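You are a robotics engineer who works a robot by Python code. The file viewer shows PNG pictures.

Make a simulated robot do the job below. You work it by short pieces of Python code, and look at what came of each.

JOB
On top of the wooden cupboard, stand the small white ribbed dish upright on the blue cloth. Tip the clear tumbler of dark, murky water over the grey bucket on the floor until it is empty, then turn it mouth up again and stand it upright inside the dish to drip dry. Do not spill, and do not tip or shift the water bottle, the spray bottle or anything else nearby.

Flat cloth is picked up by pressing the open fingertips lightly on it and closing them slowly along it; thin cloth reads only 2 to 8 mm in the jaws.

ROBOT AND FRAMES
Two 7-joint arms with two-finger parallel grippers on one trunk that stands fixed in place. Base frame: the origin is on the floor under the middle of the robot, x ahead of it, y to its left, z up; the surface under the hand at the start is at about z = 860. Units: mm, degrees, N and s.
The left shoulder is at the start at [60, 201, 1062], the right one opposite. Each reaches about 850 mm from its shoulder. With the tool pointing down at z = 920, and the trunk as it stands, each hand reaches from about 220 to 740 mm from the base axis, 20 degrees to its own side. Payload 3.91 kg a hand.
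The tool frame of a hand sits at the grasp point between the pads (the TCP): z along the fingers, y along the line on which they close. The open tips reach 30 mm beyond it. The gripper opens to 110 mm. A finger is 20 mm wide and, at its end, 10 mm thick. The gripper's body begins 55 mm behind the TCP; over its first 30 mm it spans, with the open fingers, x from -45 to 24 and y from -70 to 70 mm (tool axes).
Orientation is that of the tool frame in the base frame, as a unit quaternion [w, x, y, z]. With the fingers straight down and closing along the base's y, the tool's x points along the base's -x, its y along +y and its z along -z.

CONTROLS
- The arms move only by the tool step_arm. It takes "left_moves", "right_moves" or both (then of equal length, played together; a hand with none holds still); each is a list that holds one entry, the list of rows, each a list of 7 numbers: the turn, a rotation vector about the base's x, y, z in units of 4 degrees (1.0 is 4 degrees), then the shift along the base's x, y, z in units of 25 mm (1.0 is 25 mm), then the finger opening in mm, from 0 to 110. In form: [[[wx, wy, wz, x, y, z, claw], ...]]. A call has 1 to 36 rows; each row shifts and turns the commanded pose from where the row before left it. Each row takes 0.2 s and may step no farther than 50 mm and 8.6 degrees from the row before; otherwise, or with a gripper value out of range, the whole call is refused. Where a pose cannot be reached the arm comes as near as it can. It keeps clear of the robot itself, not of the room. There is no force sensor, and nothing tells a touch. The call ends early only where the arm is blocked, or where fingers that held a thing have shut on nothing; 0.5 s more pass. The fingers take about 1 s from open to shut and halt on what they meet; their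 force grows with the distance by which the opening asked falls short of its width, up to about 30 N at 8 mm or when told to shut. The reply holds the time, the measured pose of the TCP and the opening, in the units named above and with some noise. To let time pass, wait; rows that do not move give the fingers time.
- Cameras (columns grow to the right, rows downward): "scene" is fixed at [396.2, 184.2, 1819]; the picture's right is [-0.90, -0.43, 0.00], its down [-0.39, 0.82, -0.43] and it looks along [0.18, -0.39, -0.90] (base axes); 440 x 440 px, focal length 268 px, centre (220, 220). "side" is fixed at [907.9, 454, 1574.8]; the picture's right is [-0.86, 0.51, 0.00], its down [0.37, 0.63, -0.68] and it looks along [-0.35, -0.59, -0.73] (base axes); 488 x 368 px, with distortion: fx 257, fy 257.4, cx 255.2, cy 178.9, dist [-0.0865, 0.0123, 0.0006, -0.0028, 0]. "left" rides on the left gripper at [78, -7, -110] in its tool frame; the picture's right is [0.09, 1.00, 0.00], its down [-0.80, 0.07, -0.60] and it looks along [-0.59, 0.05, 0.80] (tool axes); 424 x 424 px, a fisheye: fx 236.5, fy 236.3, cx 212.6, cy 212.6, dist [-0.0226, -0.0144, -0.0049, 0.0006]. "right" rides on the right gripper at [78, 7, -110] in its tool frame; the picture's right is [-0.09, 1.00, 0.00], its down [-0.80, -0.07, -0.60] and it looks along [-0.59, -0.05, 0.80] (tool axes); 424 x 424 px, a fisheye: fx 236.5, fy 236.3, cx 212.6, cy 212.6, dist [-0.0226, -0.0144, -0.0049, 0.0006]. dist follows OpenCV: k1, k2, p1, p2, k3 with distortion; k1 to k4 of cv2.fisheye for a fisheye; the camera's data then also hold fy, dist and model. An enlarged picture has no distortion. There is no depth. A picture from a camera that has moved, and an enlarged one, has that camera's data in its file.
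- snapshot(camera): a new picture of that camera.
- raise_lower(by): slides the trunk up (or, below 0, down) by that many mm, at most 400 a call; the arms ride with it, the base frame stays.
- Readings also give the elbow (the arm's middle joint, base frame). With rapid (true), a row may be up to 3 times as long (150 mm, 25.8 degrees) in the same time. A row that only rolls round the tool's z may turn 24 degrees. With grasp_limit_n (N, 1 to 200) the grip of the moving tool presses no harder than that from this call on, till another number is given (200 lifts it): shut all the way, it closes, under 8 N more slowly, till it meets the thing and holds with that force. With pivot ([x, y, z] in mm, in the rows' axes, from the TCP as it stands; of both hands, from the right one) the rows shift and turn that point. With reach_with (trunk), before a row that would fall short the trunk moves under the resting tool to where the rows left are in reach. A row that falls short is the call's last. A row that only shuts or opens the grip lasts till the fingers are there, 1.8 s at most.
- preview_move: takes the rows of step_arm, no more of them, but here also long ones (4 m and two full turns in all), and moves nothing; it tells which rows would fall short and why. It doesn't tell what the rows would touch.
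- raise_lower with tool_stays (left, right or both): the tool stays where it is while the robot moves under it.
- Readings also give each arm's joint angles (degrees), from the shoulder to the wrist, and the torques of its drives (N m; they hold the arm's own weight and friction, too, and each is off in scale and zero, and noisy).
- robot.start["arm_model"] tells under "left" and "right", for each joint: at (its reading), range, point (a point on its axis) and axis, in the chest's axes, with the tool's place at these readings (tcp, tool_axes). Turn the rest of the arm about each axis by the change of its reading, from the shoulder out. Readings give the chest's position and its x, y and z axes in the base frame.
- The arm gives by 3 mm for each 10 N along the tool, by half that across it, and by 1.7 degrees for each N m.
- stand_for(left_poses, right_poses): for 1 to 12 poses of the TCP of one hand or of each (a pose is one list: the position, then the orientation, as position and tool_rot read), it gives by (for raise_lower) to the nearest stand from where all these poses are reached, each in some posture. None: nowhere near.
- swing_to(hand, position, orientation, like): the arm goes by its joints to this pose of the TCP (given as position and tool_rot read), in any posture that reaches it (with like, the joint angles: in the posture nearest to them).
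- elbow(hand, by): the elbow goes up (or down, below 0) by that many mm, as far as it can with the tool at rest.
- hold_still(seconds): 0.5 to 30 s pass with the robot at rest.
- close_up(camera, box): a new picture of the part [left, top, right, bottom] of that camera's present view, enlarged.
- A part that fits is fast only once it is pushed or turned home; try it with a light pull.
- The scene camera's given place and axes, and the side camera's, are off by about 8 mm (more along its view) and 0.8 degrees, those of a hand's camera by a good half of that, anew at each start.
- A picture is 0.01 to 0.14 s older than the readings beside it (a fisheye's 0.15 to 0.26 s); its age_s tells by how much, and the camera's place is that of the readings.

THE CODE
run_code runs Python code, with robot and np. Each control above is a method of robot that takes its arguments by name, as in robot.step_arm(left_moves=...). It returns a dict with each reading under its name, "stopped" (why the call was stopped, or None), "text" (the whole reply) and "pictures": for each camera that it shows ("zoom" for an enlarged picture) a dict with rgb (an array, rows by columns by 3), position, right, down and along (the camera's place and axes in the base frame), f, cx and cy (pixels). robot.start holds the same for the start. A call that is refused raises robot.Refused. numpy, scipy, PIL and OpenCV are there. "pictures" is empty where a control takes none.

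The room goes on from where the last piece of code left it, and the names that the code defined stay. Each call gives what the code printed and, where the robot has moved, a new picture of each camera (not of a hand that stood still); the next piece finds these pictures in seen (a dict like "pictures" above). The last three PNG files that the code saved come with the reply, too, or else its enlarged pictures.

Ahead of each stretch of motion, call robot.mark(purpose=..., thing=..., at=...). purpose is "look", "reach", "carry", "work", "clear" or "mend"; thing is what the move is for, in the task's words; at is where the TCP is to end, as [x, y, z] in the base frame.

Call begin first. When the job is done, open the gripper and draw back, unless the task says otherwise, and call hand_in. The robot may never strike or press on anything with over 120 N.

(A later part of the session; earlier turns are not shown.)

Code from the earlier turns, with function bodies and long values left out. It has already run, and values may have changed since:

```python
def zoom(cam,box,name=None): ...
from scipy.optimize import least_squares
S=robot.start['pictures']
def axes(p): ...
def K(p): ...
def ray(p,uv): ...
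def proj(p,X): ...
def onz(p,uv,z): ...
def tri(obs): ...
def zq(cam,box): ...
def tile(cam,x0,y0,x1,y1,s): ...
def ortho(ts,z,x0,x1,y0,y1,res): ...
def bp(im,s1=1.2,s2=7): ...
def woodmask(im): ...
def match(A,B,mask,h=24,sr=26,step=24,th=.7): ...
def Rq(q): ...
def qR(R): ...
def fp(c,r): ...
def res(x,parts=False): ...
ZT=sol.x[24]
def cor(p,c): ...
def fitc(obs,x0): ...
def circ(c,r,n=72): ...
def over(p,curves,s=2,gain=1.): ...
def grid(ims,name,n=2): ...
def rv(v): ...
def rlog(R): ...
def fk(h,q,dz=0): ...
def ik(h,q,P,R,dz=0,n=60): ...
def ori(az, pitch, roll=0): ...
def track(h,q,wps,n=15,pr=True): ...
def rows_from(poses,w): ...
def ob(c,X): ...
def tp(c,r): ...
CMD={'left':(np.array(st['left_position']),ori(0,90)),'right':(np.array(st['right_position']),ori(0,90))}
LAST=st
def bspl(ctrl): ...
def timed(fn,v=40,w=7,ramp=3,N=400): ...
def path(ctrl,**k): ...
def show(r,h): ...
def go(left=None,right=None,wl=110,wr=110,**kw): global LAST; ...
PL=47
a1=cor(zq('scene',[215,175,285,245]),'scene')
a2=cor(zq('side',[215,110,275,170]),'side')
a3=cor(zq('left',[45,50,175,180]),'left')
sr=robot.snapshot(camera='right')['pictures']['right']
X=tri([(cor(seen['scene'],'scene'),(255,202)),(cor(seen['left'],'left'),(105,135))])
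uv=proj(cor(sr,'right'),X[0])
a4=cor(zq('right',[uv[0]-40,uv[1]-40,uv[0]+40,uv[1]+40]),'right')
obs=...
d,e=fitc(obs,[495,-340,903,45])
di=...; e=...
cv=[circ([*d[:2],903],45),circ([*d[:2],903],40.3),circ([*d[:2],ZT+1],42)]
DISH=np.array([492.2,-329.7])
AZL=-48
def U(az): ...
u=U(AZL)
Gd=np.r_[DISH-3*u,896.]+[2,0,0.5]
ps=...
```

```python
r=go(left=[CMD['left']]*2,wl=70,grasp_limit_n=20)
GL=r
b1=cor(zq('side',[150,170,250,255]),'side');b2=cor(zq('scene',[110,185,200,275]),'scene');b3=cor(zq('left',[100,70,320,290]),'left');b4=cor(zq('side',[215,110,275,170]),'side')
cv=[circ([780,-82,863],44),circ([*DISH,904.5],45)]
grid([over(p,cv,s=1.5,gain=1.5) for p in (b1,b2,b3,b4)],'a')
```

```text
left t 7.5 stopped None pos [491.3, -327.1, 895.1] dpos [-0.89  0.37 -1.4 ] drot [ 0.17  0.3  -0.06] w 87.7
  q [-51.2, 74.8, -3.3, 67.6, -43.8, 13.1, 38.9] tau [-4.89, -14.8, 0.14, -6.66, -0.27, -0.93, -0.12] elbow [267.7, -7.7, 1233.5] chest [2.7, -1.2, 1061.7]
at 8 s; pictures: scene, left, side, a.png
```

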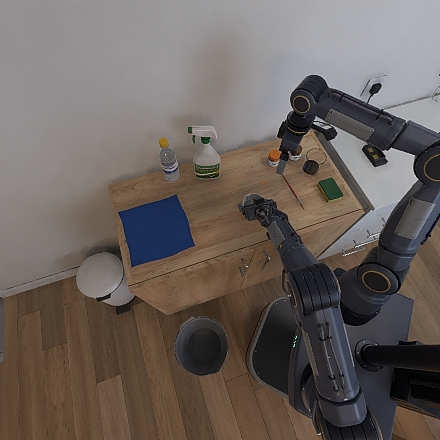

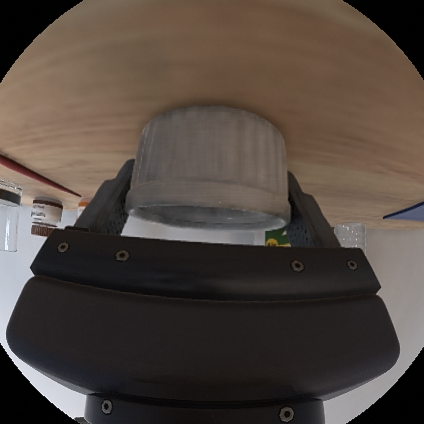

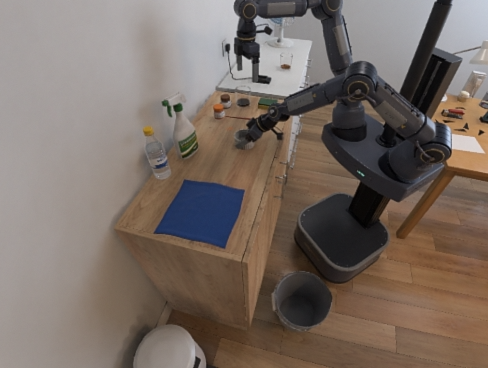

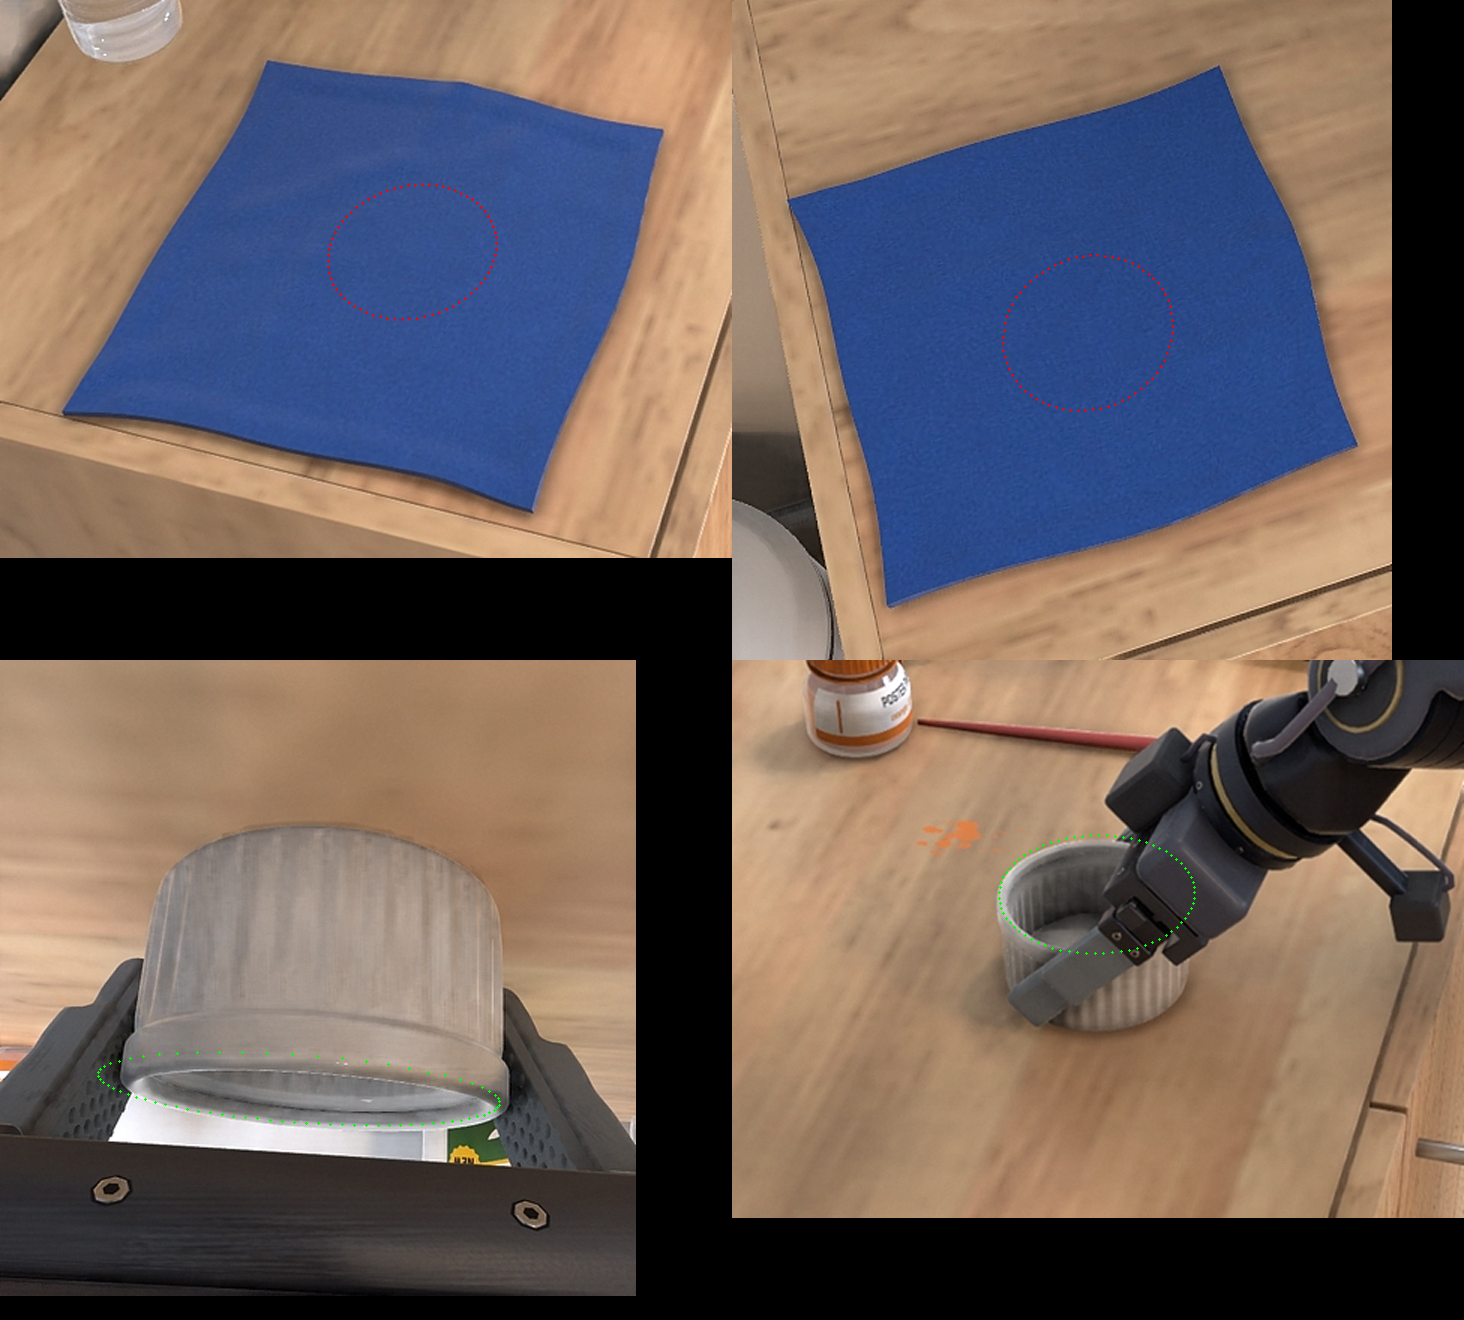

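```python
Pd=np.array([779.,-81,900.]);AZP=-21
ps=path([[*Gd,AZL,PL,0],[*(Gd+[0,0,45]),AZL,PL,0],[*(Gd+[25,25,70]),AZL+2,PL,0],[*(Pd+[-25,-20,70]),AZP-2,PL,0],[*(Pd+[0,0,50]),AZP,PL,0],[*(Pd+[0,0,7]),AZP,PL,0]],v=35,ramp=4)
ps+=[(Pd+[0,0,3],ps[-1][1]),(Pd,ps[-1][1])]
print(len(ps),robot.preview_move(left_moves=[rows_from(ps,70)])['text'])
robot.mark(purpose='carry',thing='small white ribbed dish onto the blue cloth',at=Pd.tolist())
r=go(left=ps,wl=70)
b1=cor(zq('side',[170,175,240,240]),'side');b2=cor(zq('scene',[125,195,195,265]),'scene');b3n=cor(zq('left',[100,70,320,290]),'left')
cv=[circ([780,-82,908],45)]
grid([over(p,cv,s=1.5,gain=1.5) for p in (b1,b2,b3,b3n)],'a')
```

```text
20 every row is in reach
left t 11.6 stopped None pos [778.6, -79.4, 901.5] dpos [-0.4  1.6  1.5] drot [-0.02 -0.1  -0.07] w 87.7
  q [-17.9, 84.2, 8.1, 29.2, -36.9, 32.9, 13.0] tau [-10.08, -16.86, 1.23, -7.45, -0.04, -1.07, -0.08] elbow [380.5, 116.5, 1131.1] chest [2.1, -2.0, 1061.5]
at 12 s; pictures: scene, left, side, a.png
```

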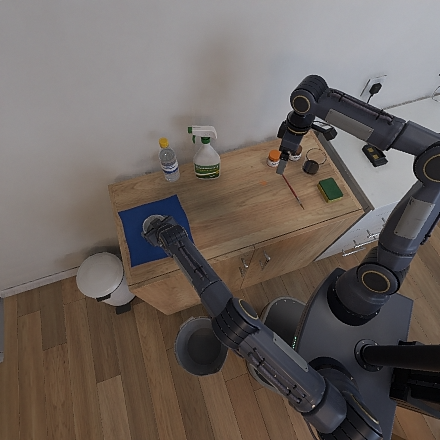

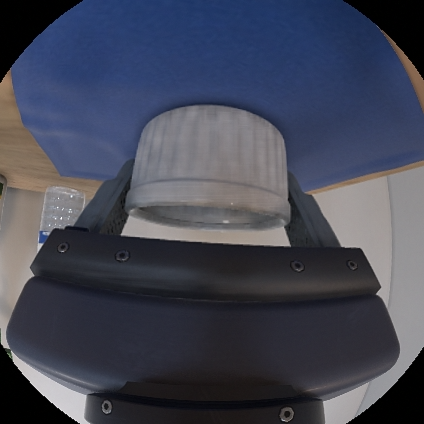

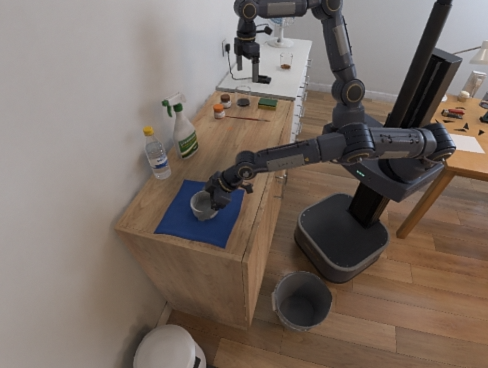

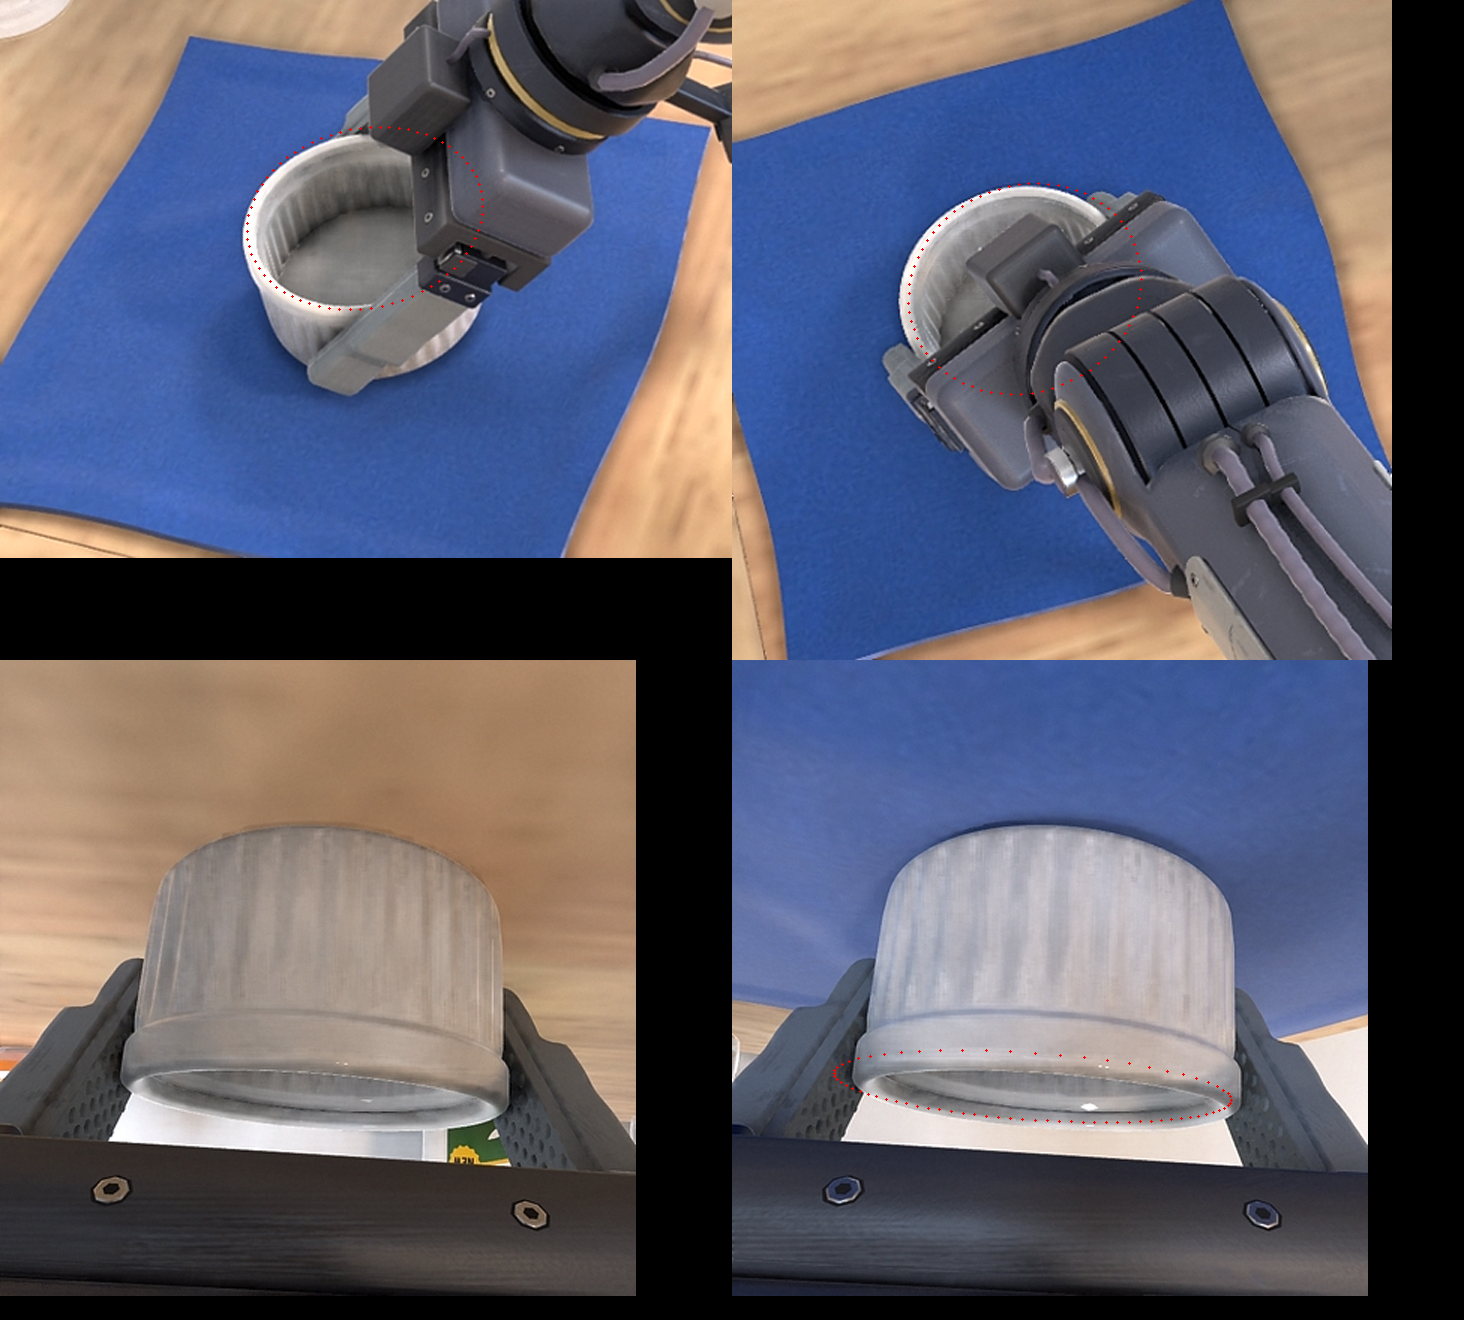

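```python
Pd2=Pd-[0,0,3.];Rp=CMD['left'][1]
u=U(AZP);PARK=[400,520,1080]
ps=path([[*Pd2,AZP,PL,0],[*(Pd2+np.r_[-30*u,45]),AZP,PL,0],[*(Pd2+np.r_[-65*u,100]),AZP,PL,0],[*(Pd2+np.r_[-150*u,170]),AZP,PL+3,0],[*PARK,-30,58,0]],v=46,ramp=3)
qs=track('left',LAST['left_joint angles'],[(p,R,0) for p,R in ps],n=2,pr=False);print(np.array(qs)[::3].round(),qs[-1],fk('left',qs[-1])[2])
robot.mark(purpose='carry',thing='small white ribbed dish onto the blue cloth',at=Pd2.tolist())
r=go(left=[CMD['left'],(Pd2,Rp)],wl=70)
robot.mark(purpose='clear',thing='small white ribbed dish',at=PARK)
r=go(left=[ps[0]]+ps,wl=110)
```

```text
[[-18.  83.   8.  31. -37.  33.  14.]
 [-22.  61.   3.  58. -39.  30.  23.]
 [-16.  39.   5.  84. -37.  28.  19.]
 [  5.  23.  16.  99. -27.  29.  -2.]
 [ 34.  11.  27. 103.  -4.  35. -38.]
 [ 53.   7.  23.  97.  12.  50. -69.]
 [ 63.  11.  18.  85.  16.  64. -85.]] [ 63.74  11.56  17.8   83.38  15.82  65.44 -85.86] [[  59.94  146.42  911.52]
 [  59.97  201.58 1062.77]
 [  68.93  252.79 1149.8 ]
 [  89.87  372.23 1352.99]
 [ 158.98  436.88 1321.27]
 [ 305.9   574.26 1253.86]
 [ 338.06  555.74 1194.51]]
left t 12.0 stopped None pos [778.7, -80.0, 899.2] dpos [-0.3  1.   2.2] drot [-0.11 -0.19 -0.21] w 87.7
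  q [-17.9, 84.4, 8.1, 29.0, -36.9, 32.8, 13.0] tau [-9.68, -14.41, 0.93, -5.79, 0.02, -0.55, -0.04] elbow [380.7, 117.1, 1130.9] chest [1.6, -1.9, 1061.6]
left t 17.3 stopped None pos [397.4, 524.0, 1080.4] dpos [-2.6  4.   0.4] drot [-0.08  0.33  0.3 ] w 110.2
  q [61.8, 11.2, 14.8, 83.0, 16.6, 66.3, -86.4] tau [-2.53, -10.26, 1.55, -6.38, 0.67, -0.29, -0.02] elbow [88.5, 369.1, 1353.8] chest [0.3, 1.5, 1061.9]
at 17 s; pictures: scene, left, side
```

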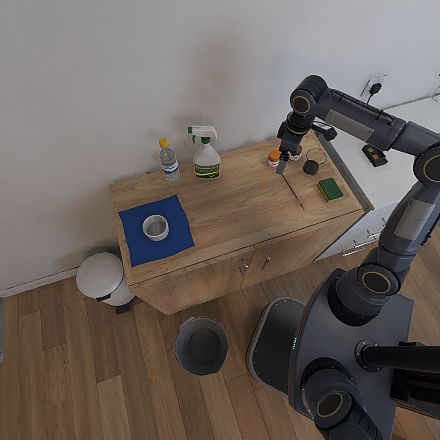

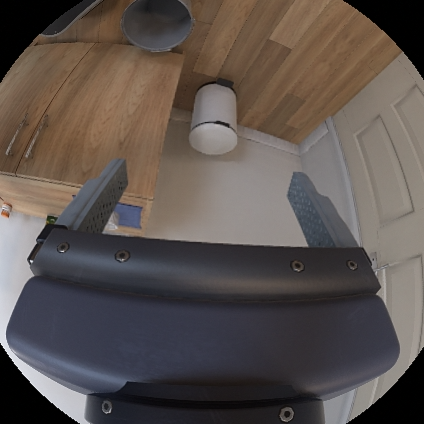

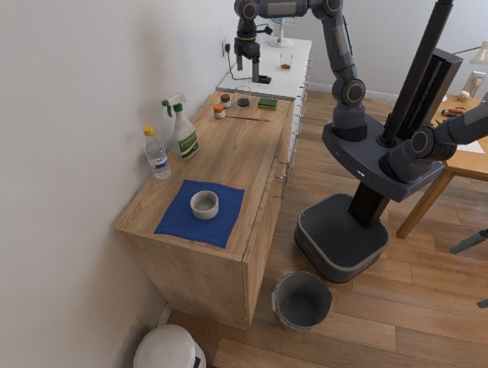

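```python
TUM=np.array([346.3,-613.]);BUCK=np.array([476.,212.]);NF=np.array([.706,-.708])
def rep(name,q,ps,dz=0,h='right'):
    dzs=np.broadcast_to(dz,(len(ps),))
    qs=np.array(track(h,q,[(p,R,d) for (p,R),d in zip(ps,dzs)],n=2,pr=False));F=[fk(h,x,d) for x,d in zip(qs,dzs[1:])]
    err=max(np.linalg.norm(f[0]-p[0]) for f,p in zip(F,ps[1:]))
    el=np.array([f[2][3] for f in F]);wr=np.array([f[2][5] for f in F]);A=np.vstack([q,qs])
    print('%-7s n%d'%(name,len(ps)-1),'q',qs[-1].round(),'err %.0f'%err,'min|q6| %.0f'%abs(qs[:,5]).min(),'maxstep %.0f'%abs(np.diff(A,axis=0)).max(),'q5',qs[:,4].min().round(),qs[:,4].max().round(),'q7',qs[:,6].min().round(),qs[:,6].max().round(),'elb',el[-1].round(),'n.elb %.0f n.wr %.0f'%((el[:,:2]@NF).max(),(wr[:,:2]@NF).max()))
    return qs[-1]
def sim(P,azg,azb,azp,sg):
    print('--- pitch',P,'az',azg,azb,azp,'sg',sg)
    u=U(azg);G=np.r_[TUM-8*u,933];pre=G+np.r_[-85*u,55]
    q=rep('reach',LAST['right_joint angles'],path([[*CMD['right'][0],0,90,0],[*(pre+np.r_[-50*u,60]),azg,P+8,0],[*pre,azg,P,0]]))
    q=rep('in',q,path([[*pre,azg,P,0],[*G,azg,P,0]]))
    B=np.r_[BUCK,800]
    q=rep('carry',q,path([[*G,azg,P,0],[*(G+[0,0,70]),azg,P,0],[370,-500,1020,azg+(azb-azg)*.12,P,0],[480,-200,1020,(azg+azb)/2,P,0],[480,150,1000,azb,P,0],[*B,azb,P,0]]))
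    dz=np.linspace(0,-400,3);B=B-[0,0,400]
    c=[[*B,azb,P,0],[*B,azb,P*.6,sg*65],[*B,azb,3,sg*135]]
    q=rep('pour',q,path(c),-400);q=rep('back',q,path(c[::-1]),-400)
    q=rep('place',q,path([[*BUCK,800,azb,P,0],[480,180,1030,azb,P,0],[650,20,1030,(azb+azp)/2,P,0],[775,-80,1030,azp,P,0],[775,-80,940,azp,P,0]]))
sim(38,-45,45,10,1);sim(38,-45,45,10,-1);sim(38,-35,65,30,1);sim(38,-35,65,30,-1);sim(38,-65,25,-10,1);sim(38,-65,25,-10,-1)
```

```text
--- pitch 38 az -45 45 10 sg 1
reach   n13 q [ 25.  -1. -37. 133. -23. -21.   3.] err 0 min|q6| 7 maxstep 13 q5 -23.0 -14.0 q7 -10.0 3.0 elb [  55. -315. 1381.] n.elb 327 n.wr 585
in      n6 q [ 30.  21. -34. 118. -29. -28.  18.] err 0 min|q6| 22 maxstep 6 q5 -29.0 -24.0 q7 4.0 18.0 elb [ 165. -367. 1338.] n.elb 376 n.wr 509
carry   n28 q [-28.  78.  12.  93.  18. -33. -45.] err 0 min|q6| 13 maxstep 15 q5 -31.0 42.0 q7 -50.0 18.0 elb [ 352.  -80. 1182.] n.elb 368 n.wr 509
pour    n23 q [ 17. 116.  49.  91. -41. -50.  63.] err 0 min|q6| 33 maxstep 10 q5 -41.0 18.0 q7 -44.0 63.0 elb [ 351. -233.  493.] n.elb 424 n.wr 186
back    n23 q [-36.  77.   2.  93.  12. -30. -29.] err 0 min|q6| 30 maxstep 6 q5 -40.0 12.0 q7 -29.0 61.0 elb [326. -45. 801.] n.elb 420 n.wr 186
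place   n18 q [-22.  67. -28.  60.  28.   8. -24.] err 0 min|q6| 1 maxstep 6 q5 13.0 29.0 q7 -32.0 -23.0 elb [ 349. -137. 1225.] n.elb 344 n.wr 511
--- pitch 38 az -45 45 10 sg -1
reach   n13 q [ 25.  -1. -37. 133. -23. -21.   3.] err 0 min|q6| 7 maxstep 13 q5 -23.0 -14.0 q7 -10.0 3.0 elb [  55. -315. 1381.] n.elb 327 n.wr 585
in      n6 q [ 30.  21. -34. 118. -29. -28.  18.] err 0 min|q6| 22 maxstep 6 q5 -29.0 -24.0 q7 4.0 18.0 elb [ 165. -367. 1338.] n.elb 376 n.wr 509
carry   n28 q [-28.  78.  12.  93.  18. -33. -45.] err 0 min|q6| 13 maxstep 15 q5 -31.0 42.0 q7 -50.0 18.0 elb [ 352.  -80. 1182.] n.elb 368 n.wr 509
pour    n23 q [ -61.  101.  -30.   91.   13.  -76. -116.] err 0 min|q6| 33 maxstep 4 q5 -1.0 18.0 q7 -116.0 -45.0 elb [219.  94. 701.] n.elb 304 n.wr 186
back    n23 q [-28.  78.  12.  93.  18. -33. -44.] err 0 min|q6| 33 maxstep 4 q5 -1.0 18.0 q7 -115.0 -44.0 elb [351. -79. 783.] n.elb 304 n.wr 186
place   n18 q [-25.  69. -34.  60.  49.  10. -40.] err 0 min|q6| 1 maxstep 6 q5 19.0 49.0 q7 -53.0 -37.0 elb [ 346. -121. 1223.] n.elb 330 n.wr 511
--- pitch 38 az -35 65 30 sg 1
reach   n12 q [-28. -27. -83. 129.  20.  -9. -67.] err 0 min|q6| 2 maxstep 27 q5 -21.0 24.0 q7 -67.0 -10.0 elb [ -77. -373. 1320.] n.elb 326 n.wr 584
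in      n6 q [ -65.  -34. -114.  116.   22.  -16.  -71.] err 0 min|q6| 10 maxstep 11 q5 20.0 22.0 q7 -71.0 -67.0 elb [ -19. -459. 1266.] n.elb 312 n.wr 512
carry   n28 q [-127.  -82. -119.  125.   58.  -23. -160.] err 239 min|q6| 6 maxstep 23 q5 23.0 67.0 q7 -162.0 -62.0 elb [ 261. -468. 1015.] n.elb 518 n.wr 511
pour    n23 q [-127.  -82. -134.  122.  -83.  -17.  105.] err 238 min|q6| 11 maxstep 20 q5 -83.0 57.0 q7 -158.0 105.0 elb [ 261. -468.  615.] n.elb 516 n.wr 367
back    n23 q [-127.  -82. -120.  125.   53.  -22. -157.] err 238 min|q6| 11 maxstep 20 q5 -83.0 53.0 q7 -157.0 103.0 elb [ 261. -468.  615.] n.elb 516 n.wr 367
place   n18 q [-127.  -82. -100.   92.   71.  -31. -167.] err 235 min|q6| 23 maxstep 6 q5 55.0 79.0 q7 -170.0 -156.0 elb [ 261. -468. 1015.] n.elb 516 n.wr 554
--- pitch 38 az -35 65 30 sg -1
reach   n12 q [-28. -27. -83. 129.  20.  -9. -67.] err 0 min|q6| 2 maxstep 27 q5 -21.0 24.0 q7 -67.0 -10.0 elb [ -77. -373. 1320.] n.elb 326 n.wr 584
in      n6 q [ -65.  -34. -114.  116.   22.  -16.  -71.] err 0 min|q6| 10 maxstep 11 q5 20.0 22.0 q7 -71.0 -67.0 elb [ -19. -459. 1266.] n.elb 312 n.wr 512
carry   n28 q [-127.  -82. -119.  125.   58.  -23. -160.] err 239 min|q6| 6 maxstep 23 q5 23.0 67.0 q7 -162.0 -62.0 elb [ 261. -468. 1015.] n.elb 518 n.wr 511
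pour    n23 q [-127.  -82. -134.  122.  -83.  -17. -165.] err 238 min|q6| 11 maxstep 13 q5 -83.0 57.0 q7 -170.0 -157.0 elb [ 261. -468.  615.] n.elb 516 n.wr 367
back    n23 q [-127.  -82. -120.  125.   54.  -22. -157.] err 238 min|q6| 11 maxstep 13 q5 -83.0 54.0 q7 -170.0 -157.0 elb [ 261. -468.  615.] n.elb 516 n.wr 367
place   n18 q [-127.  -82. -100.   92.   71.  -31. -167.] err 235 min|q6| 23 maxstep 6 q5 55.0 79.0 q7 -170.0 -156.0 elb [ 261. -468. 1015.] n.elb 516 n.wr 554
--- pitch 38 az -65 25 -10 sg 1
reach   n15 q [  53.    4.   13.  133. -129.   37.  136.] err 0 min|q6| 24 maxstep 28 q5 -129.0 -19.0 q7 -9.0 136.0 elb [  73. -333. 1374.] n.elb 328 n.wr 586
in      n6 q [  58.   20.   11.  118. -140.   35.  141.] err 0 min|q6| 35 maxstep 5 q5 -140.0 -130.0 q7 137.0 141.0 elb [ 123. -403. 1326.] n.elb 372 n.wr 519
carry   n27 q [ -21.   87.   31.   90. -142.   57.  117.] err 0 min|q6| 30 maxstep 7 q5 -142.0 -110.0 q7 111.0 139.0 elb [ 375.  -94. 1123.] n.elb 395 n.wr 519
pour    n23 q [  28.  116.   76.   96. -162.   37.  170.] err 102 min|q6| 37 maxstep 9 q5 -162.0 -143.0 q7 118.0 170.0 elb [ 328. -285.  474.] n.elb 433 n.wr 286
back    n23 q [ -27.   84.   24.   90. -139.   53.  123.] err 99 min|q6| 39 maxstep 12 q5 -162.0 -139.0 q7 123.0 170.0 elb [359. -71. 750.] n.elb 432 n.wr 282
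place   n18 q [ -6.  70.  19.  55. -98.  40.  80.] err 0 min|q6| 40 maxstep 7 q5 -138.0 -94.0 q7 74.0 123.0 elb [ 375. -211. 1185.] n.elb 414 n.wr 472
--- pitch 38 az -65 25 -10 sg -1
reach   n15 q [  53.    4.   13.  133. -129.   37.  136.] err 0 min|q6| 24 maxstep 28 q5 -129.0 -19.0 q7 -9.0 136.0 elb [  73. -333. 1374.] n.elb 328 n.wr 586
in      n6 q [  58.   20.   11.  118. -140.   35.  141.] err 0 min|q6| 35 maxstep 5 q5 -140.0 -130.0 q7 137.0 141.0 elb [ 123. -403. 1326.] n.elb 372 n.wr 519
carry   n27 q [ -21.   87.   31.   90. -142.   57.  117.] err 0 min|q6| 30 maxstep 7 q5 -142.0 -110.0 q7 111.0 139.0 elb [ 375.  -94. 1123.] n.elb 395 n.wr 519
pour    n23 q [ -58.   98.  -15.   87. -147.   75.   42.] err 0 min|q6| 57 maxstep 4 q5 -153.0 -142.0 q7 42.0 116.0 elb [237.  82. 715.] n.elb 330 n.wr 131
back    n23 q [ -21.   87.   31.   90. -142.   57.  117.] err 0 min|q6| 57 maxstep 4 q5 -153.0 -142.0 q7 43.0 117.0 elb [375. -94. 724.] n.elb 331 n.wr 131
place   n18 q [  -1.   72.   30.   55. -106.   45.   78.] err 0 min|q6| 45 maxstep 7 q5 -141.0 -102.0 q7 73.0 116.0 elb [ 381. -231. 1165.] n.elb 432 n.wr 472
at 17 s; pictures: none, as the robot has not moved
```

```python
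def plan(P,azg,azb,azp,lead=.12):
    u=U(azg);G=np.r_[TUM-8*u,933];pre=G+np.r_[-62*u,62];B=np.r_[BUCK,800];B2=B-[0,0,400]
    c=[[*B2,azb,P,0],[*B2,azb,P*.6,-65],[*B2,azb,3,-135]]
    return [('reach',path([[*CMD['right'][0],0,90,0],[*(pre+np.r_[-30*u,45]),azg*.85,P+10,0],[*pre,azg,P,0]],w=6),0),
     ('in',path([[*pre,azg,P,0],[*G,azg,P,0]],v=20),0),
     ('carry',path([[*G,azg,P,0],[*(G+[0,0,50]),azg,P,0],[355,-520,995,azg+(azb-azg)*lead,P,0],[470,-200,995,(azg+azb)/2,P,0],[470,120,960,azb-6,P,0],[*B,azb,P,0]]),0),
     ('pour',path(c),-400),('back',path(c[::-1]),-400),
     ('place',path([[*BUCK,800,azb,P,0],[480,180,1030,azb-3,P,0],[650,20,1030,(azb+azp)/2-3,P,0],[775,-80,1030,azp,P,0],[775,-80,940,azp,P,0]]),0)]
for a in [(38,-46,45,10),(38,-50,45,10),(38,-54,42,8),(38,-58,38,4)]:
    print(a);q=LAST['right_joint angles']
    for n,ps,dz in plan(*a): q=rep(n,q,ps,dz)
```

```text
(38, -46, 45, 10)
reach   n15 q [-19.   4. -80. 129. -28. -19.  12.] err 0 min|q6| 3 maxstep 28 q5 -28.0 5.0 q7 -27.0 12.0 elb [  83. -309. 1382.] n.elb 328 n.wr 586
in      n7 q [ 12.  29. -58. 118. -38. -34.  37.] err 0 min|q6| 21 maxstep 8 q5 -38.0 -31.0 q7 17.0 37.0 elb [ 221. -334. 1329.] n.elb 392 n.wr 509
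carry   n26 q [-58.  81. -24.  93.  -9. -30.  19.] err 0 min|q6| 21 maxstep 11 q5 -41.0 -8.0 q7 5.0 37.0 elb [ 239.   46. 1208.] n.elb 383 n.wr 509
pour    n23 q [-80. 116. -49.  91.  28. -67. -92.] err 0 min|q6| 30 maxstep 9 q5 -9.0 28.0 q7 -92.0 18.0 elb [114. 130. 626.] n.elb 134 n.wr 186
back    n23 q [-44.  77.  -7.  93.   5. -29. -13.] err 0 min|q6| 29 maxstep 5 q5 -2.0 27.0 q7 -90.0 -13.0 elb [298. -13. 811.] n.elb 219 n.wr 186
place   n18 q [-20.  67. -24.  60.  14.   7. -12.] err 0 min|q6| 0 maxstep 6 q5 6.0 14.0 q7 -15.0 -12.0 elb [ 351. -146. 1226.] n.elb 351 n.wr 511
(38, -50, 45, 10)
reach   n15 q [ 86.   1.  31. 130.   6. -19. -19.] err 0 min|q6| 1 maxstep 28 q5 -23.0 6.0 q7 -19.0 6.0 elb [  60. -323. 1378.] n.elb 328 n.wr 586
in      n7 q [ 80.  20.  27. 118.  15. -26. -34.] err 0 min|q6| 19 maxstep 4 q5 7.0 15.0 q7 -34.0 -21.0 elb [  81. -418. 1321.] n.elb 353 n.wr 510
carry   n26 q [ -8.  87.  38.  93.  27. -42. -81.] err 0 min|q6| 19 maxstep 6 q5 13.0 49.0 q7 -81.0 -30.0 elb [ 394. -163. 1095.] n.elb 444 n.wr 509
pour    n23 q [ -38.   93.   -6.   91.   -6.  -78. -144.] err 0 min|q6| 42 maxstep 4 q5 -8.0 26.0 q7 -144.0 -81.0 elb [327.  -1. 715.] n.elb 393 n.wr 186
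back    n23 q [ -8.  87.  37.  93.  27. -42. -81.] err 0 min|q6| 42 maxstep 4 q5 -8.0 27.0 q7 -143.0 -81.0 elb [ 394. -162.  696.] n.elb 393 n.wr 186
place   n18 q [   5.   68.   31.   60.   84.  -27. -125.] err 0 min|q6| 27 maxstep 8 q5 28.0 90.0 q7 -131.0 -81.0 elb [ 372. -271. 1172.] n.elb 455 n.wr 511
(38, -54, 42, 8)
reach   n16 q [123.   5.  74. 130.  31. -24. -42.] err 0 min|q6| 3 maxstep 54 q5 -60.0 31.0 q7 -42.0 51.0 elb [  44. -340. 1371.] n.elb 329 n.wr 587
in      n7 q [101.  30.  58. 119.  36. -37. -63.] err 0 min|q6| 25 maxstep 6 q5 33.0 37.0 q7 -63.0 -46.0 elb [  28. -457. 1281.] n.elb 343 n.wr 511
carry   n26 q [ -5.  91.  44.  93.  27. -48. -87.] err 0 min|q6| 27 maxstep 9 q5 27.0 53.0 q7 -87.0 -55.0 elb [ 397. -173. 1064.] n.elb 473 n.wr 511
pour    n23 q [ -35.   93.   -2.   91.   -4.  -78. -148.] err 0 min|q6| 48 maxstep 4 q5 -6.0 27.0 q7 -148.0 -87.0 elb [335. -10. 711.] n.elb 402 n.wr 178
back    n23 q [ -5.  91.  44.  93.  27. -48. -87.] err 0 min|q6| 48 maxstep 4 q5 -6.0 27.0 q7 -147.0 -87.0 elb [ 397. -173.  665.] n.elb 402 n.wr 178
place   n18 q [  10.   73.   46.   60.   72.  -37. -124.] err 0 min|q6| 37 maxstep 7 q5 29.0 78.0 q7 -129.0 -87.0 elb [ 377. -291. 1138.] n.elb 472 n.wr 507
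(38, -58, 38, 4)
reach   n16 q [  62.    2.   14.  130. -143.   26.  140.] err 0 min|q6| 9 maxstep 54 q5 -143.0 -17.0 q7 -10.0 140.0 elb [  66. -328. 1376.] n.elb 329 n.wr 587
in      n7 q [  64.   20.   14.  119. -153.   31.  145.] err 0 min|q6| 26 maxstep 4 q5 -153.0 -144.0 q7 141.0 145.0 elb [ 109. -406. 1327.] n.elb 365 n.wr 513
carry   n26 q [ -14.   86.   33.   93. -151.   47.  109.] err 0 min|q6| 24 maxstep 6 q5 -151.0 -126.0 q7 109.0 144.0 elb [ 387. -132. 1116.] n.elb 419 n.wr 513
pour    n23 q [ -83.  116.  -48.   90. -143.   60.   85.] err 11 min|q6| 47 maxstep 13 q5 -162.0 -143.0 q7 85.0 145.0 elb [ 95. 133. 627.] n.elb 365 n.wr 167
back    n23 q [ -19.   83.   27.   93. -150.   44.  116.] err 11 min|q6| 44 maxstep 15 q5 -162.0 -144.0 q7 86.0 144.0 elb [ 378. -114.  739.] n.elb 348 n.wr 167
place   n18 q [ -2.  66.  17.  59. -92.  26.  67.] err 0 min|q6| 26 maxstep 7 q5 -149.0 -86.0 q7 59.0 115.0 elb [ 369. -236. 1195.] n.elb 427 n.wr 498
at 17 s; pictures: none, as the robot has not moved
```

```python
def ik_fix(h,q0,P,R,j,val,dz=0):
    def f(q):
        p,r,_,_=fk(h,q,dz);return np.r_[p-P,300*rlog(R@r.T),10*(q[j]-val)]
    return least_squares(f,np.array(q0,float)).x
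a=(38,-48,43,8);pl=plan(*a);Ppre,Rpre=pl[0][1][-1]
for q3 in (-35,-20,-5,10):
    q=ik_fix('right',[60+q3,1,q3,130,-10,-19,0],Ppre,Rpre,2,q3);print('pre',q.round())
    for n,ps,dz in pl[1:]: q=rep(n,q,ps,dz)
q=ik_fix('right',[40,1,-20,130,-10,-19,0],Ppre,Rpre,2,-20)
for s in np.linspace(0,1,11):
    p,R,pts,_=fk('right',np.array(LAST['right_joint angles'])*(1-s)+q*s);print(p.round(),(p+R@[0,0,30]).round(),(p+R@[95,0,-115]).round())
e1=cor(zq('scene',[260,130,350,220]),'scene');e2=cor(zq('side',[205,70,285,150]),'side')
cv=[circ([*TUM,948],40),circ([*TUM,859],35)]
grid([over(p,cv,s=1.5,gain=1.3) for p in (e1,e2)],'a')
```

```text
pre [ 23.   1. -35. 129.  -8. -18.  -7.]
in      n7 q [ 31.  21. -31. 118. -20. -26.  11.] err 0 min|q6| 19 maxstep 5 q5 -20.0 -10.0 q7 -5.0 11.0 elb [ 161. -368. 1339.] n.elb 374 n.wr 509
carry   n26 q [-34.  77.   6.  93.  18. -32. -36.] err 0 min|q6| 18 maxstep 8 q5 -20.0 34.0 q7 -37.0 11.0 elb [ 334.  -54. 1195.] n.elb 366 n.wr 509
pour    n23 q [ -69.  106.  -37.   91.   21.  -72. -108.] err 0 min|q6| 33 maxstep 5 q5 3.0 21.0 q7 -108.0 -36.0 elb [177. 116. 681.] n.elb 273 n.wr 180
back    n23 q [-34.  77.   6.  93.  18. -32. -35.] err 0 min|q6| 32 maxstep 5 q5 3.0 20.0 q7 -107.0 -35.0 elb [333. -53. 796.] n.elb 273 n.wr 181
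place   n18 q [-26.  70. -37.  60.  48.  10. -35.] err 0 min|q6| 0 maxstep 6 q5 19.0 48.0 q7 -44.0 -32.0 elb [ 344. -110. 1221.] n.elb 321 n.wr 507
pre [ 38.   1. -20. 129.  -7. -18.  -8.]
in      n7 q [ 42.  19. -18. 118. -13. -25.   2.] err 0 min|q6| 19 maxstep 4 q5 -13.0 -8.0 q7 -7.0 2.0 elb [ 142. -380. 1338.] n.elb 369 n.wr 509
carry   n26 q [-26.  79.  15.  93.  22. -35. -49.] err 0 min|q6| 18 maxstep 7 q5 -13.0 40.0 q7 -49.0 1.0 elb [ 357.  -85. 1176.] n.elb 361 n.wr 509
pour    n23 q [ -60.  100.  -28.   91.   14.  -76. -119.] err 0 min|q6| 35 maxstep 4 q5 2.0 22.0 q7 -119.0 -50.0 elb [224.  91. 705.] n.elb 311 n.wr 180
back    n23 q [-27.  79.  15.  93.  22. -35. -49.] err 0 min|q6| 35 maxstep 4 q5 2.0 22.0 q7 -118.0 -49.0 elb [356. -85. 776.] n.elb 311 n.wr 181
place   n18 q [-30.  73. -47.  60.  70.  15. -48.] err 0 min|q6| 1 maxstep 11 q5 23.0 70.0 q7 -70.0 -44.0 elb [ 339.  -82. 1211.] n.elb 311 n.wr 507
pre [ 52.   1.  -5. 129.  -6. -18.  -9.]
in      n7 q [ 53.  18.  -5. 118.  -7. -25.  -8.] err 0 min|q6| 18 maxstep 4 q5 -7.0 -6.0 q7 -9.0 -8.0 elb [ 123. -391. 1335.] n.elb 364 n.wr 509
carry   n26 q [-20.  81.  23.  93.  25. -38. -61.] err 0 min|q6| 18 maxstep 7 q5 -7.0 44.0 q7 -61.0 -8.0 elb [ 374. -113. 1152.] n.elb 376 n.wr 509
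pour    n23 q [ -53.   97.  -21.   91.    8.  -77. -128.] err 0 min|q6| 38 maxstep 4 q5 0.0 24.0 q7 -128.0 -61.0 elb [262.  65. 716.] n.elb 343 n.wr 180
back    n23 q [-20.  81.  23.  93.  25. -38. -60.] err 0 min|q6| 38 maxstep 4 q5 0.0 25.0 q7 -127.0 -60.0 elb [ 373. -112.  753.] n.elb 343 n.wr 181
place   n18 q [  -7.   65.    4.   60.  104.  -17. -123.] err 0 min|q6| 15 maxstep 10 q5 26.0 109.0 q7 -131.0 -61.0 elb [ 363. -213. 1212.] n.elb 409 n.wr 507
pre [ 67.   1.  10. 129.  -6. -18. -10.]
in      n7 q [ 65.  18.   8. 118.  -0. -24. -17.] err 0 min|q6| 18 maxstep 4 q5 -5.0 -0.0 q7 -17.0 -10.0 elb [ 106. -402. 1331.] n.elb 359 n.wr 509
carry   n26 q [-14.  84.  30.  93.  27. -41. -70.] err 0 min|q6| 18 maxstep 7 q5 0.0 47.0 q7 -70.0 -17.0 elb [ 385. -135. 1127.] n.elb 408 n.wr 509
pour    n23 q [ -47.   95.  -14.   91.    3.  -78. -135.] err 0 min|q6| 41 maxstep 4 q5 -2.0 26.0 q7 -135.0 -70.0 elb [290.  40. 719.] n.elb 367 n.wr 180
back    n23 q [-15.  83.  30.  93.  27. -41. -69.] err 0 min|q6| 41 maxstep 4 q5 -2.0 27.0 q7 -134.0 -69.0 elb [ 385. -135.  728.] n.elb 367 n.wr 181
place   n18 q [  -1.   66.   17.   60.   92.  -23. -120.] err 0 min|q6| 23 maxstep 8 q5 28.0 98.0 q7 -128.0 -70.0 elb [ 368. -242. 1196.] n.elb 431 n.wr 507
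[ 438. -392. 1163.] [ 438. -392. 1133.] [ 343. -392. 1278.]
[ 445. -409. 1133.] [ 447. -410. 1103.] [ 340. -403. 1240.]
[ 447. -428. 1106.] [ 452. -429. 1077.] [ 334. -414. 1203.]
[ 445. -447. 1081.] [ 452. -449. 1052.] [ 325. -424. 1167.]
[ 438. -466. 1059.] [ 448. -469. 1031.] [ 313. -433. 1133.]
[ 427. -485. 1040.] [ 439. -490. 1013.] [ 299. -440. 1102.]
[ 410. -504. 1024.] [ 424. -511.  998.] [ 283. -446. 1074.]
[ 389. -522. 1011.] [ 405. -531.  987.] [ 264. -450. 1048.]
[ 364. -538. 1002.] [ 380. -549.  980.] [ 244. -452. 1026.]
[ 334. -551.  997.] [ 350. -566.  976.] [ 222. -452. 1006.]
[ 299. -561.  995.] [ 315. -579.  977.] [ 200. -450.  991.]
at 17 s; pictures: a.png
```

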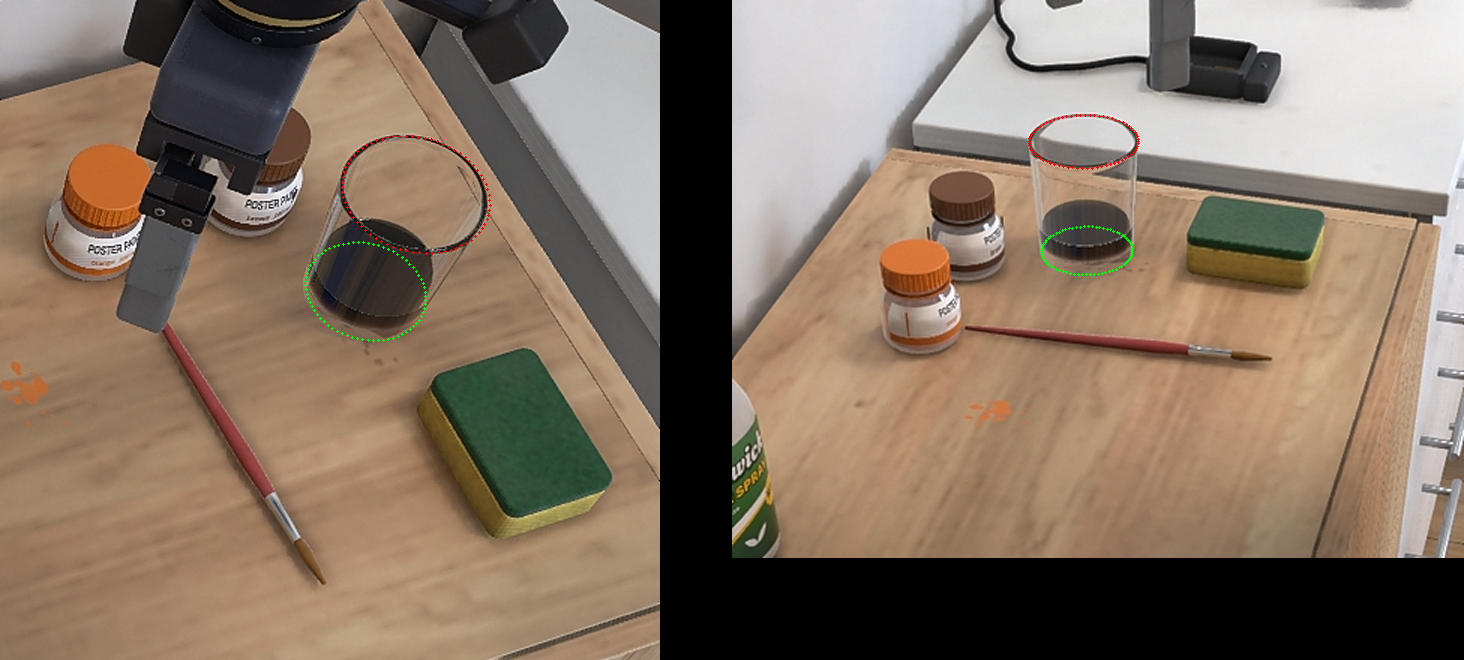

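```python
PR=38;AZG=-48;u=U(AZG);G=np.r_[TUM-7*u,935.];pre=G+np.r_[-42*u,85];Rpre=ori(AZG,PR)
qpre=ik_fix('right',[35,1,-25,130,-10,-15,0],pre,Rpre,2,-28);print(pre,qpre)
for s in np.linspace(0,1,11):
    p,R,pts,_=fk('right',np.array(LAST['right_joint angles'])*(1-s)+qpre*s);print(p.round(),(p+R@[10,60,30]).round(),(p+R@[10,-60,30]).round(),(p+R@[95,0,-115]).round())
q=rep('in',qpre,path([[*pre,AZG,PR,0],[*(G+np.r_[-22*u,30]),AZG,PR,0],[*G,AZG,PR,0]],v=18,ramp=2))
for n,ps,dz in pl[2:]: q=rep(n,q,ps,dz)
```

```text
[ 313.51 -576.59 1020.  ] [ 27.22  -0.73 -28.   124.1    1.   -11.27 -15.61]
[ 438. -392. 1163.] [ 428. -332. 1133.] [ 428. -452. 1132.] [ 343. -392. 1278.]
[ 445. -406. 1138.] [ 440. -346. 1107.] [ 435. -465. 1107.] [ 340. -402. 1244.]
[ 449. -422. 1115.] [ 450. -361. 1084.] [ 439. -481. 1083.] [ 335. -412. 1211.]
[ 449. -439. 1094.] [ 456. -379. 1063.] [ 438. -498. 1062.] [ 327. -421. 1179.]
[ 444. -458. 1076.] [ 459. -399. 1045.] [ 433. -516. 1044.] [ 318. -430. 1149.]
[ 436. -478. 1061.] [ 458. -422. 1030.] [ 422. -536. 1028.] [ 306. -439. 1121.]
[ 422. -499. 1047.] [ 452. -446. 1018.] [ 406. -557. 1016.] [ 292. -446. 1096.]
[ 404. -521. 1037.] [ 441. -472. 1008.] [ 384. -578. 1006.] [ 275. -453. 1072.]
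[ 379. -541. 1029.] [ 424. -499. 1001.] [ 356. -598.  999.] [ 257. -459. 1051.]
[ 349. -560. 1023.] [ 400. -525.  996.] [ 321. -616.  995.] [ 237. -463. 1032.]
[ 314. -577. 1020.] [ 370. -549.  994.] [ 281. -630.  994.] [ 214. -466. 1016.]
in      n7 q [ 36.  19. -25. 118. -17. -25.   7.] err 0 min|q6| 12 maxstep 7 q5 -17.0 -3.0 q7 -12.0 7.0 elb [ 151. -373. 1339.] n.elb 371 n.wr 510
carry   n26 q [-30.  78.  10.  93.  20. -34. -42.] err 0 min|q6| 18 maxstep 7 q5 -17.0 37.0 q7 -42.0 6.0 elb [ 345.  -69. 1187.] n.elb 363 n.wr 509
pour    n23 q [ -65.  103.  -33.   91.   18.  -74. -113.] err 0 min|q6| 34 maxstep 4 q5 3.0 20.0 q7 -113.0 -43.0 elb [200. 105. 694.] n.elb 291 n.wr 180
back    n23 q [-31.  78.  10.  93.  20. -34. -42.] err 0 min|q6| 34 maxstep 4 q5 3.0 20.0 q7 -112.0 -42.0 elb [345. -68. 787.] n.elb 292 n.wr 181
place   n18 q [-28.  71. -41.  60.  58.  12. -42.] err 0 min|q6| 0 maxstep 8 q5 21.0 58.0 q7 -55.0 -38.0 elb [ 342.  -99. 1218.] n.elb 312 n.wr 507
at 17 s; pictures: none, as the robot has not moved
```

```python
robot.mark(purpose='reach',thing='clear tumbler of murky water',at=G.tolist())
r=robot.swing_to(hand='right',position=pre.tolist(),orientation=qR(Rpre),like=qpre.tolist());LAST=r
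CMD['right']=(pre,Rpre);show(r,'right');print(r['text'])
```

```text
right t 20.1 stopped None pos [313.5, -576.8, 1020.4] dpos [-0.01 -0.21  0.4 ] drot [0.08 0.18 0.08] w 110.1
  q [37.8, -0.9, -17.4, 124.0, 1.6, -10.9, -16.2] tau [-0.79, -8.75, 0.85, -5.27, -0.04, -0.78, -0.04] elbow [57.3, -315.9, 1383.2] chest [-0.2, 1.4, 1062.3]
t: 20.1
left_position: [397.5, 523.5, 1080.7]
left_tool_rot: [0.264, 0.246, 0.93, -0.072]
left_width: 110.2
left_joint angles: [61.8, 11.3, 14.8, 83.0, 16.5, 66.2, -86.4]
left_joint torques: [-2.56, -10.16, 1.43, -6.67, 0.63, -0.25, -0.03]
left_elbow: [88.5, 369.1, 1353.8]
right_position: [313.5, -576.8, 1020.4]
right_tool_rot: [0.399, 0.365, 0.822, -0.178]
right_width: 110.1
right_joint angles: [37.8, -0.9, -17.4, 124.0, 1.6, -10.9, -16.2]
right_joint torques: [-0.79, -8.75, 0.85, -5.27, -0.04, -0.78, -0.04]
right_elbow: [57.3, -315.9, 1383.2]
trunk travel left (down, up): [-506.0, 84.0]
chest position: [-0.2, 1.4, 1062.3]
chest axes: [[1.0, 0.0, -0.0008], [0.0, 1.0, -0.0002], [0.0008, 0.0002, 1.0]]
at 20 s; pictures: scene, right, side
```

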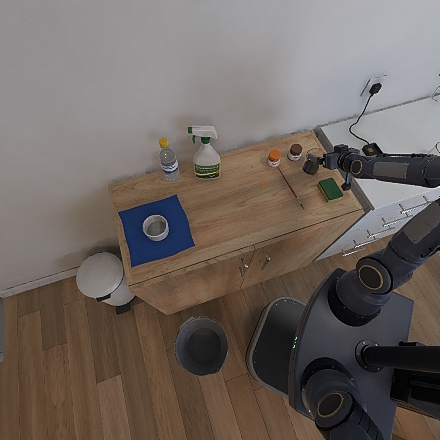

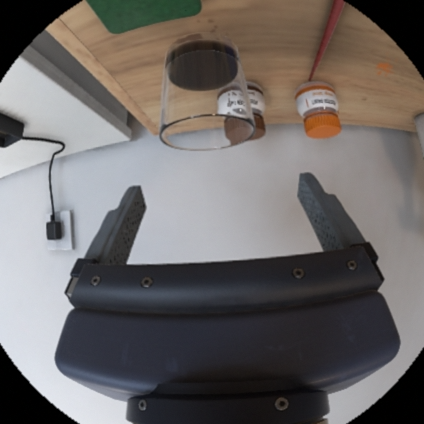

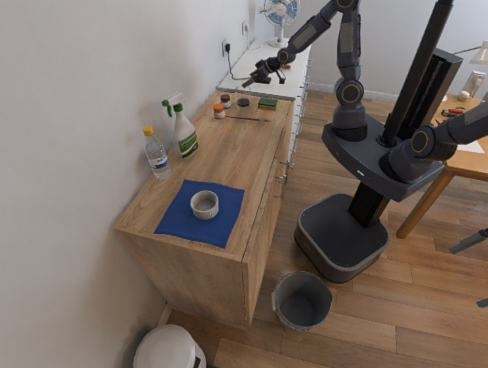

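```python
f1=cor(zq('right',[135,20,275,160]),'right');f2=cor(zq('scene',[290,140,340,190]),'scene');f3=cor(zq('side',[220,75,270,120]),'side')
cv=[circ([*TUM,948],40),circ([*TUM,859],35)]
grid([over(p,cv,s=2,gain=1.3) for p in (f1,f2,f3)],'a')
```

```text
at 20 s; pictures: a.png
```

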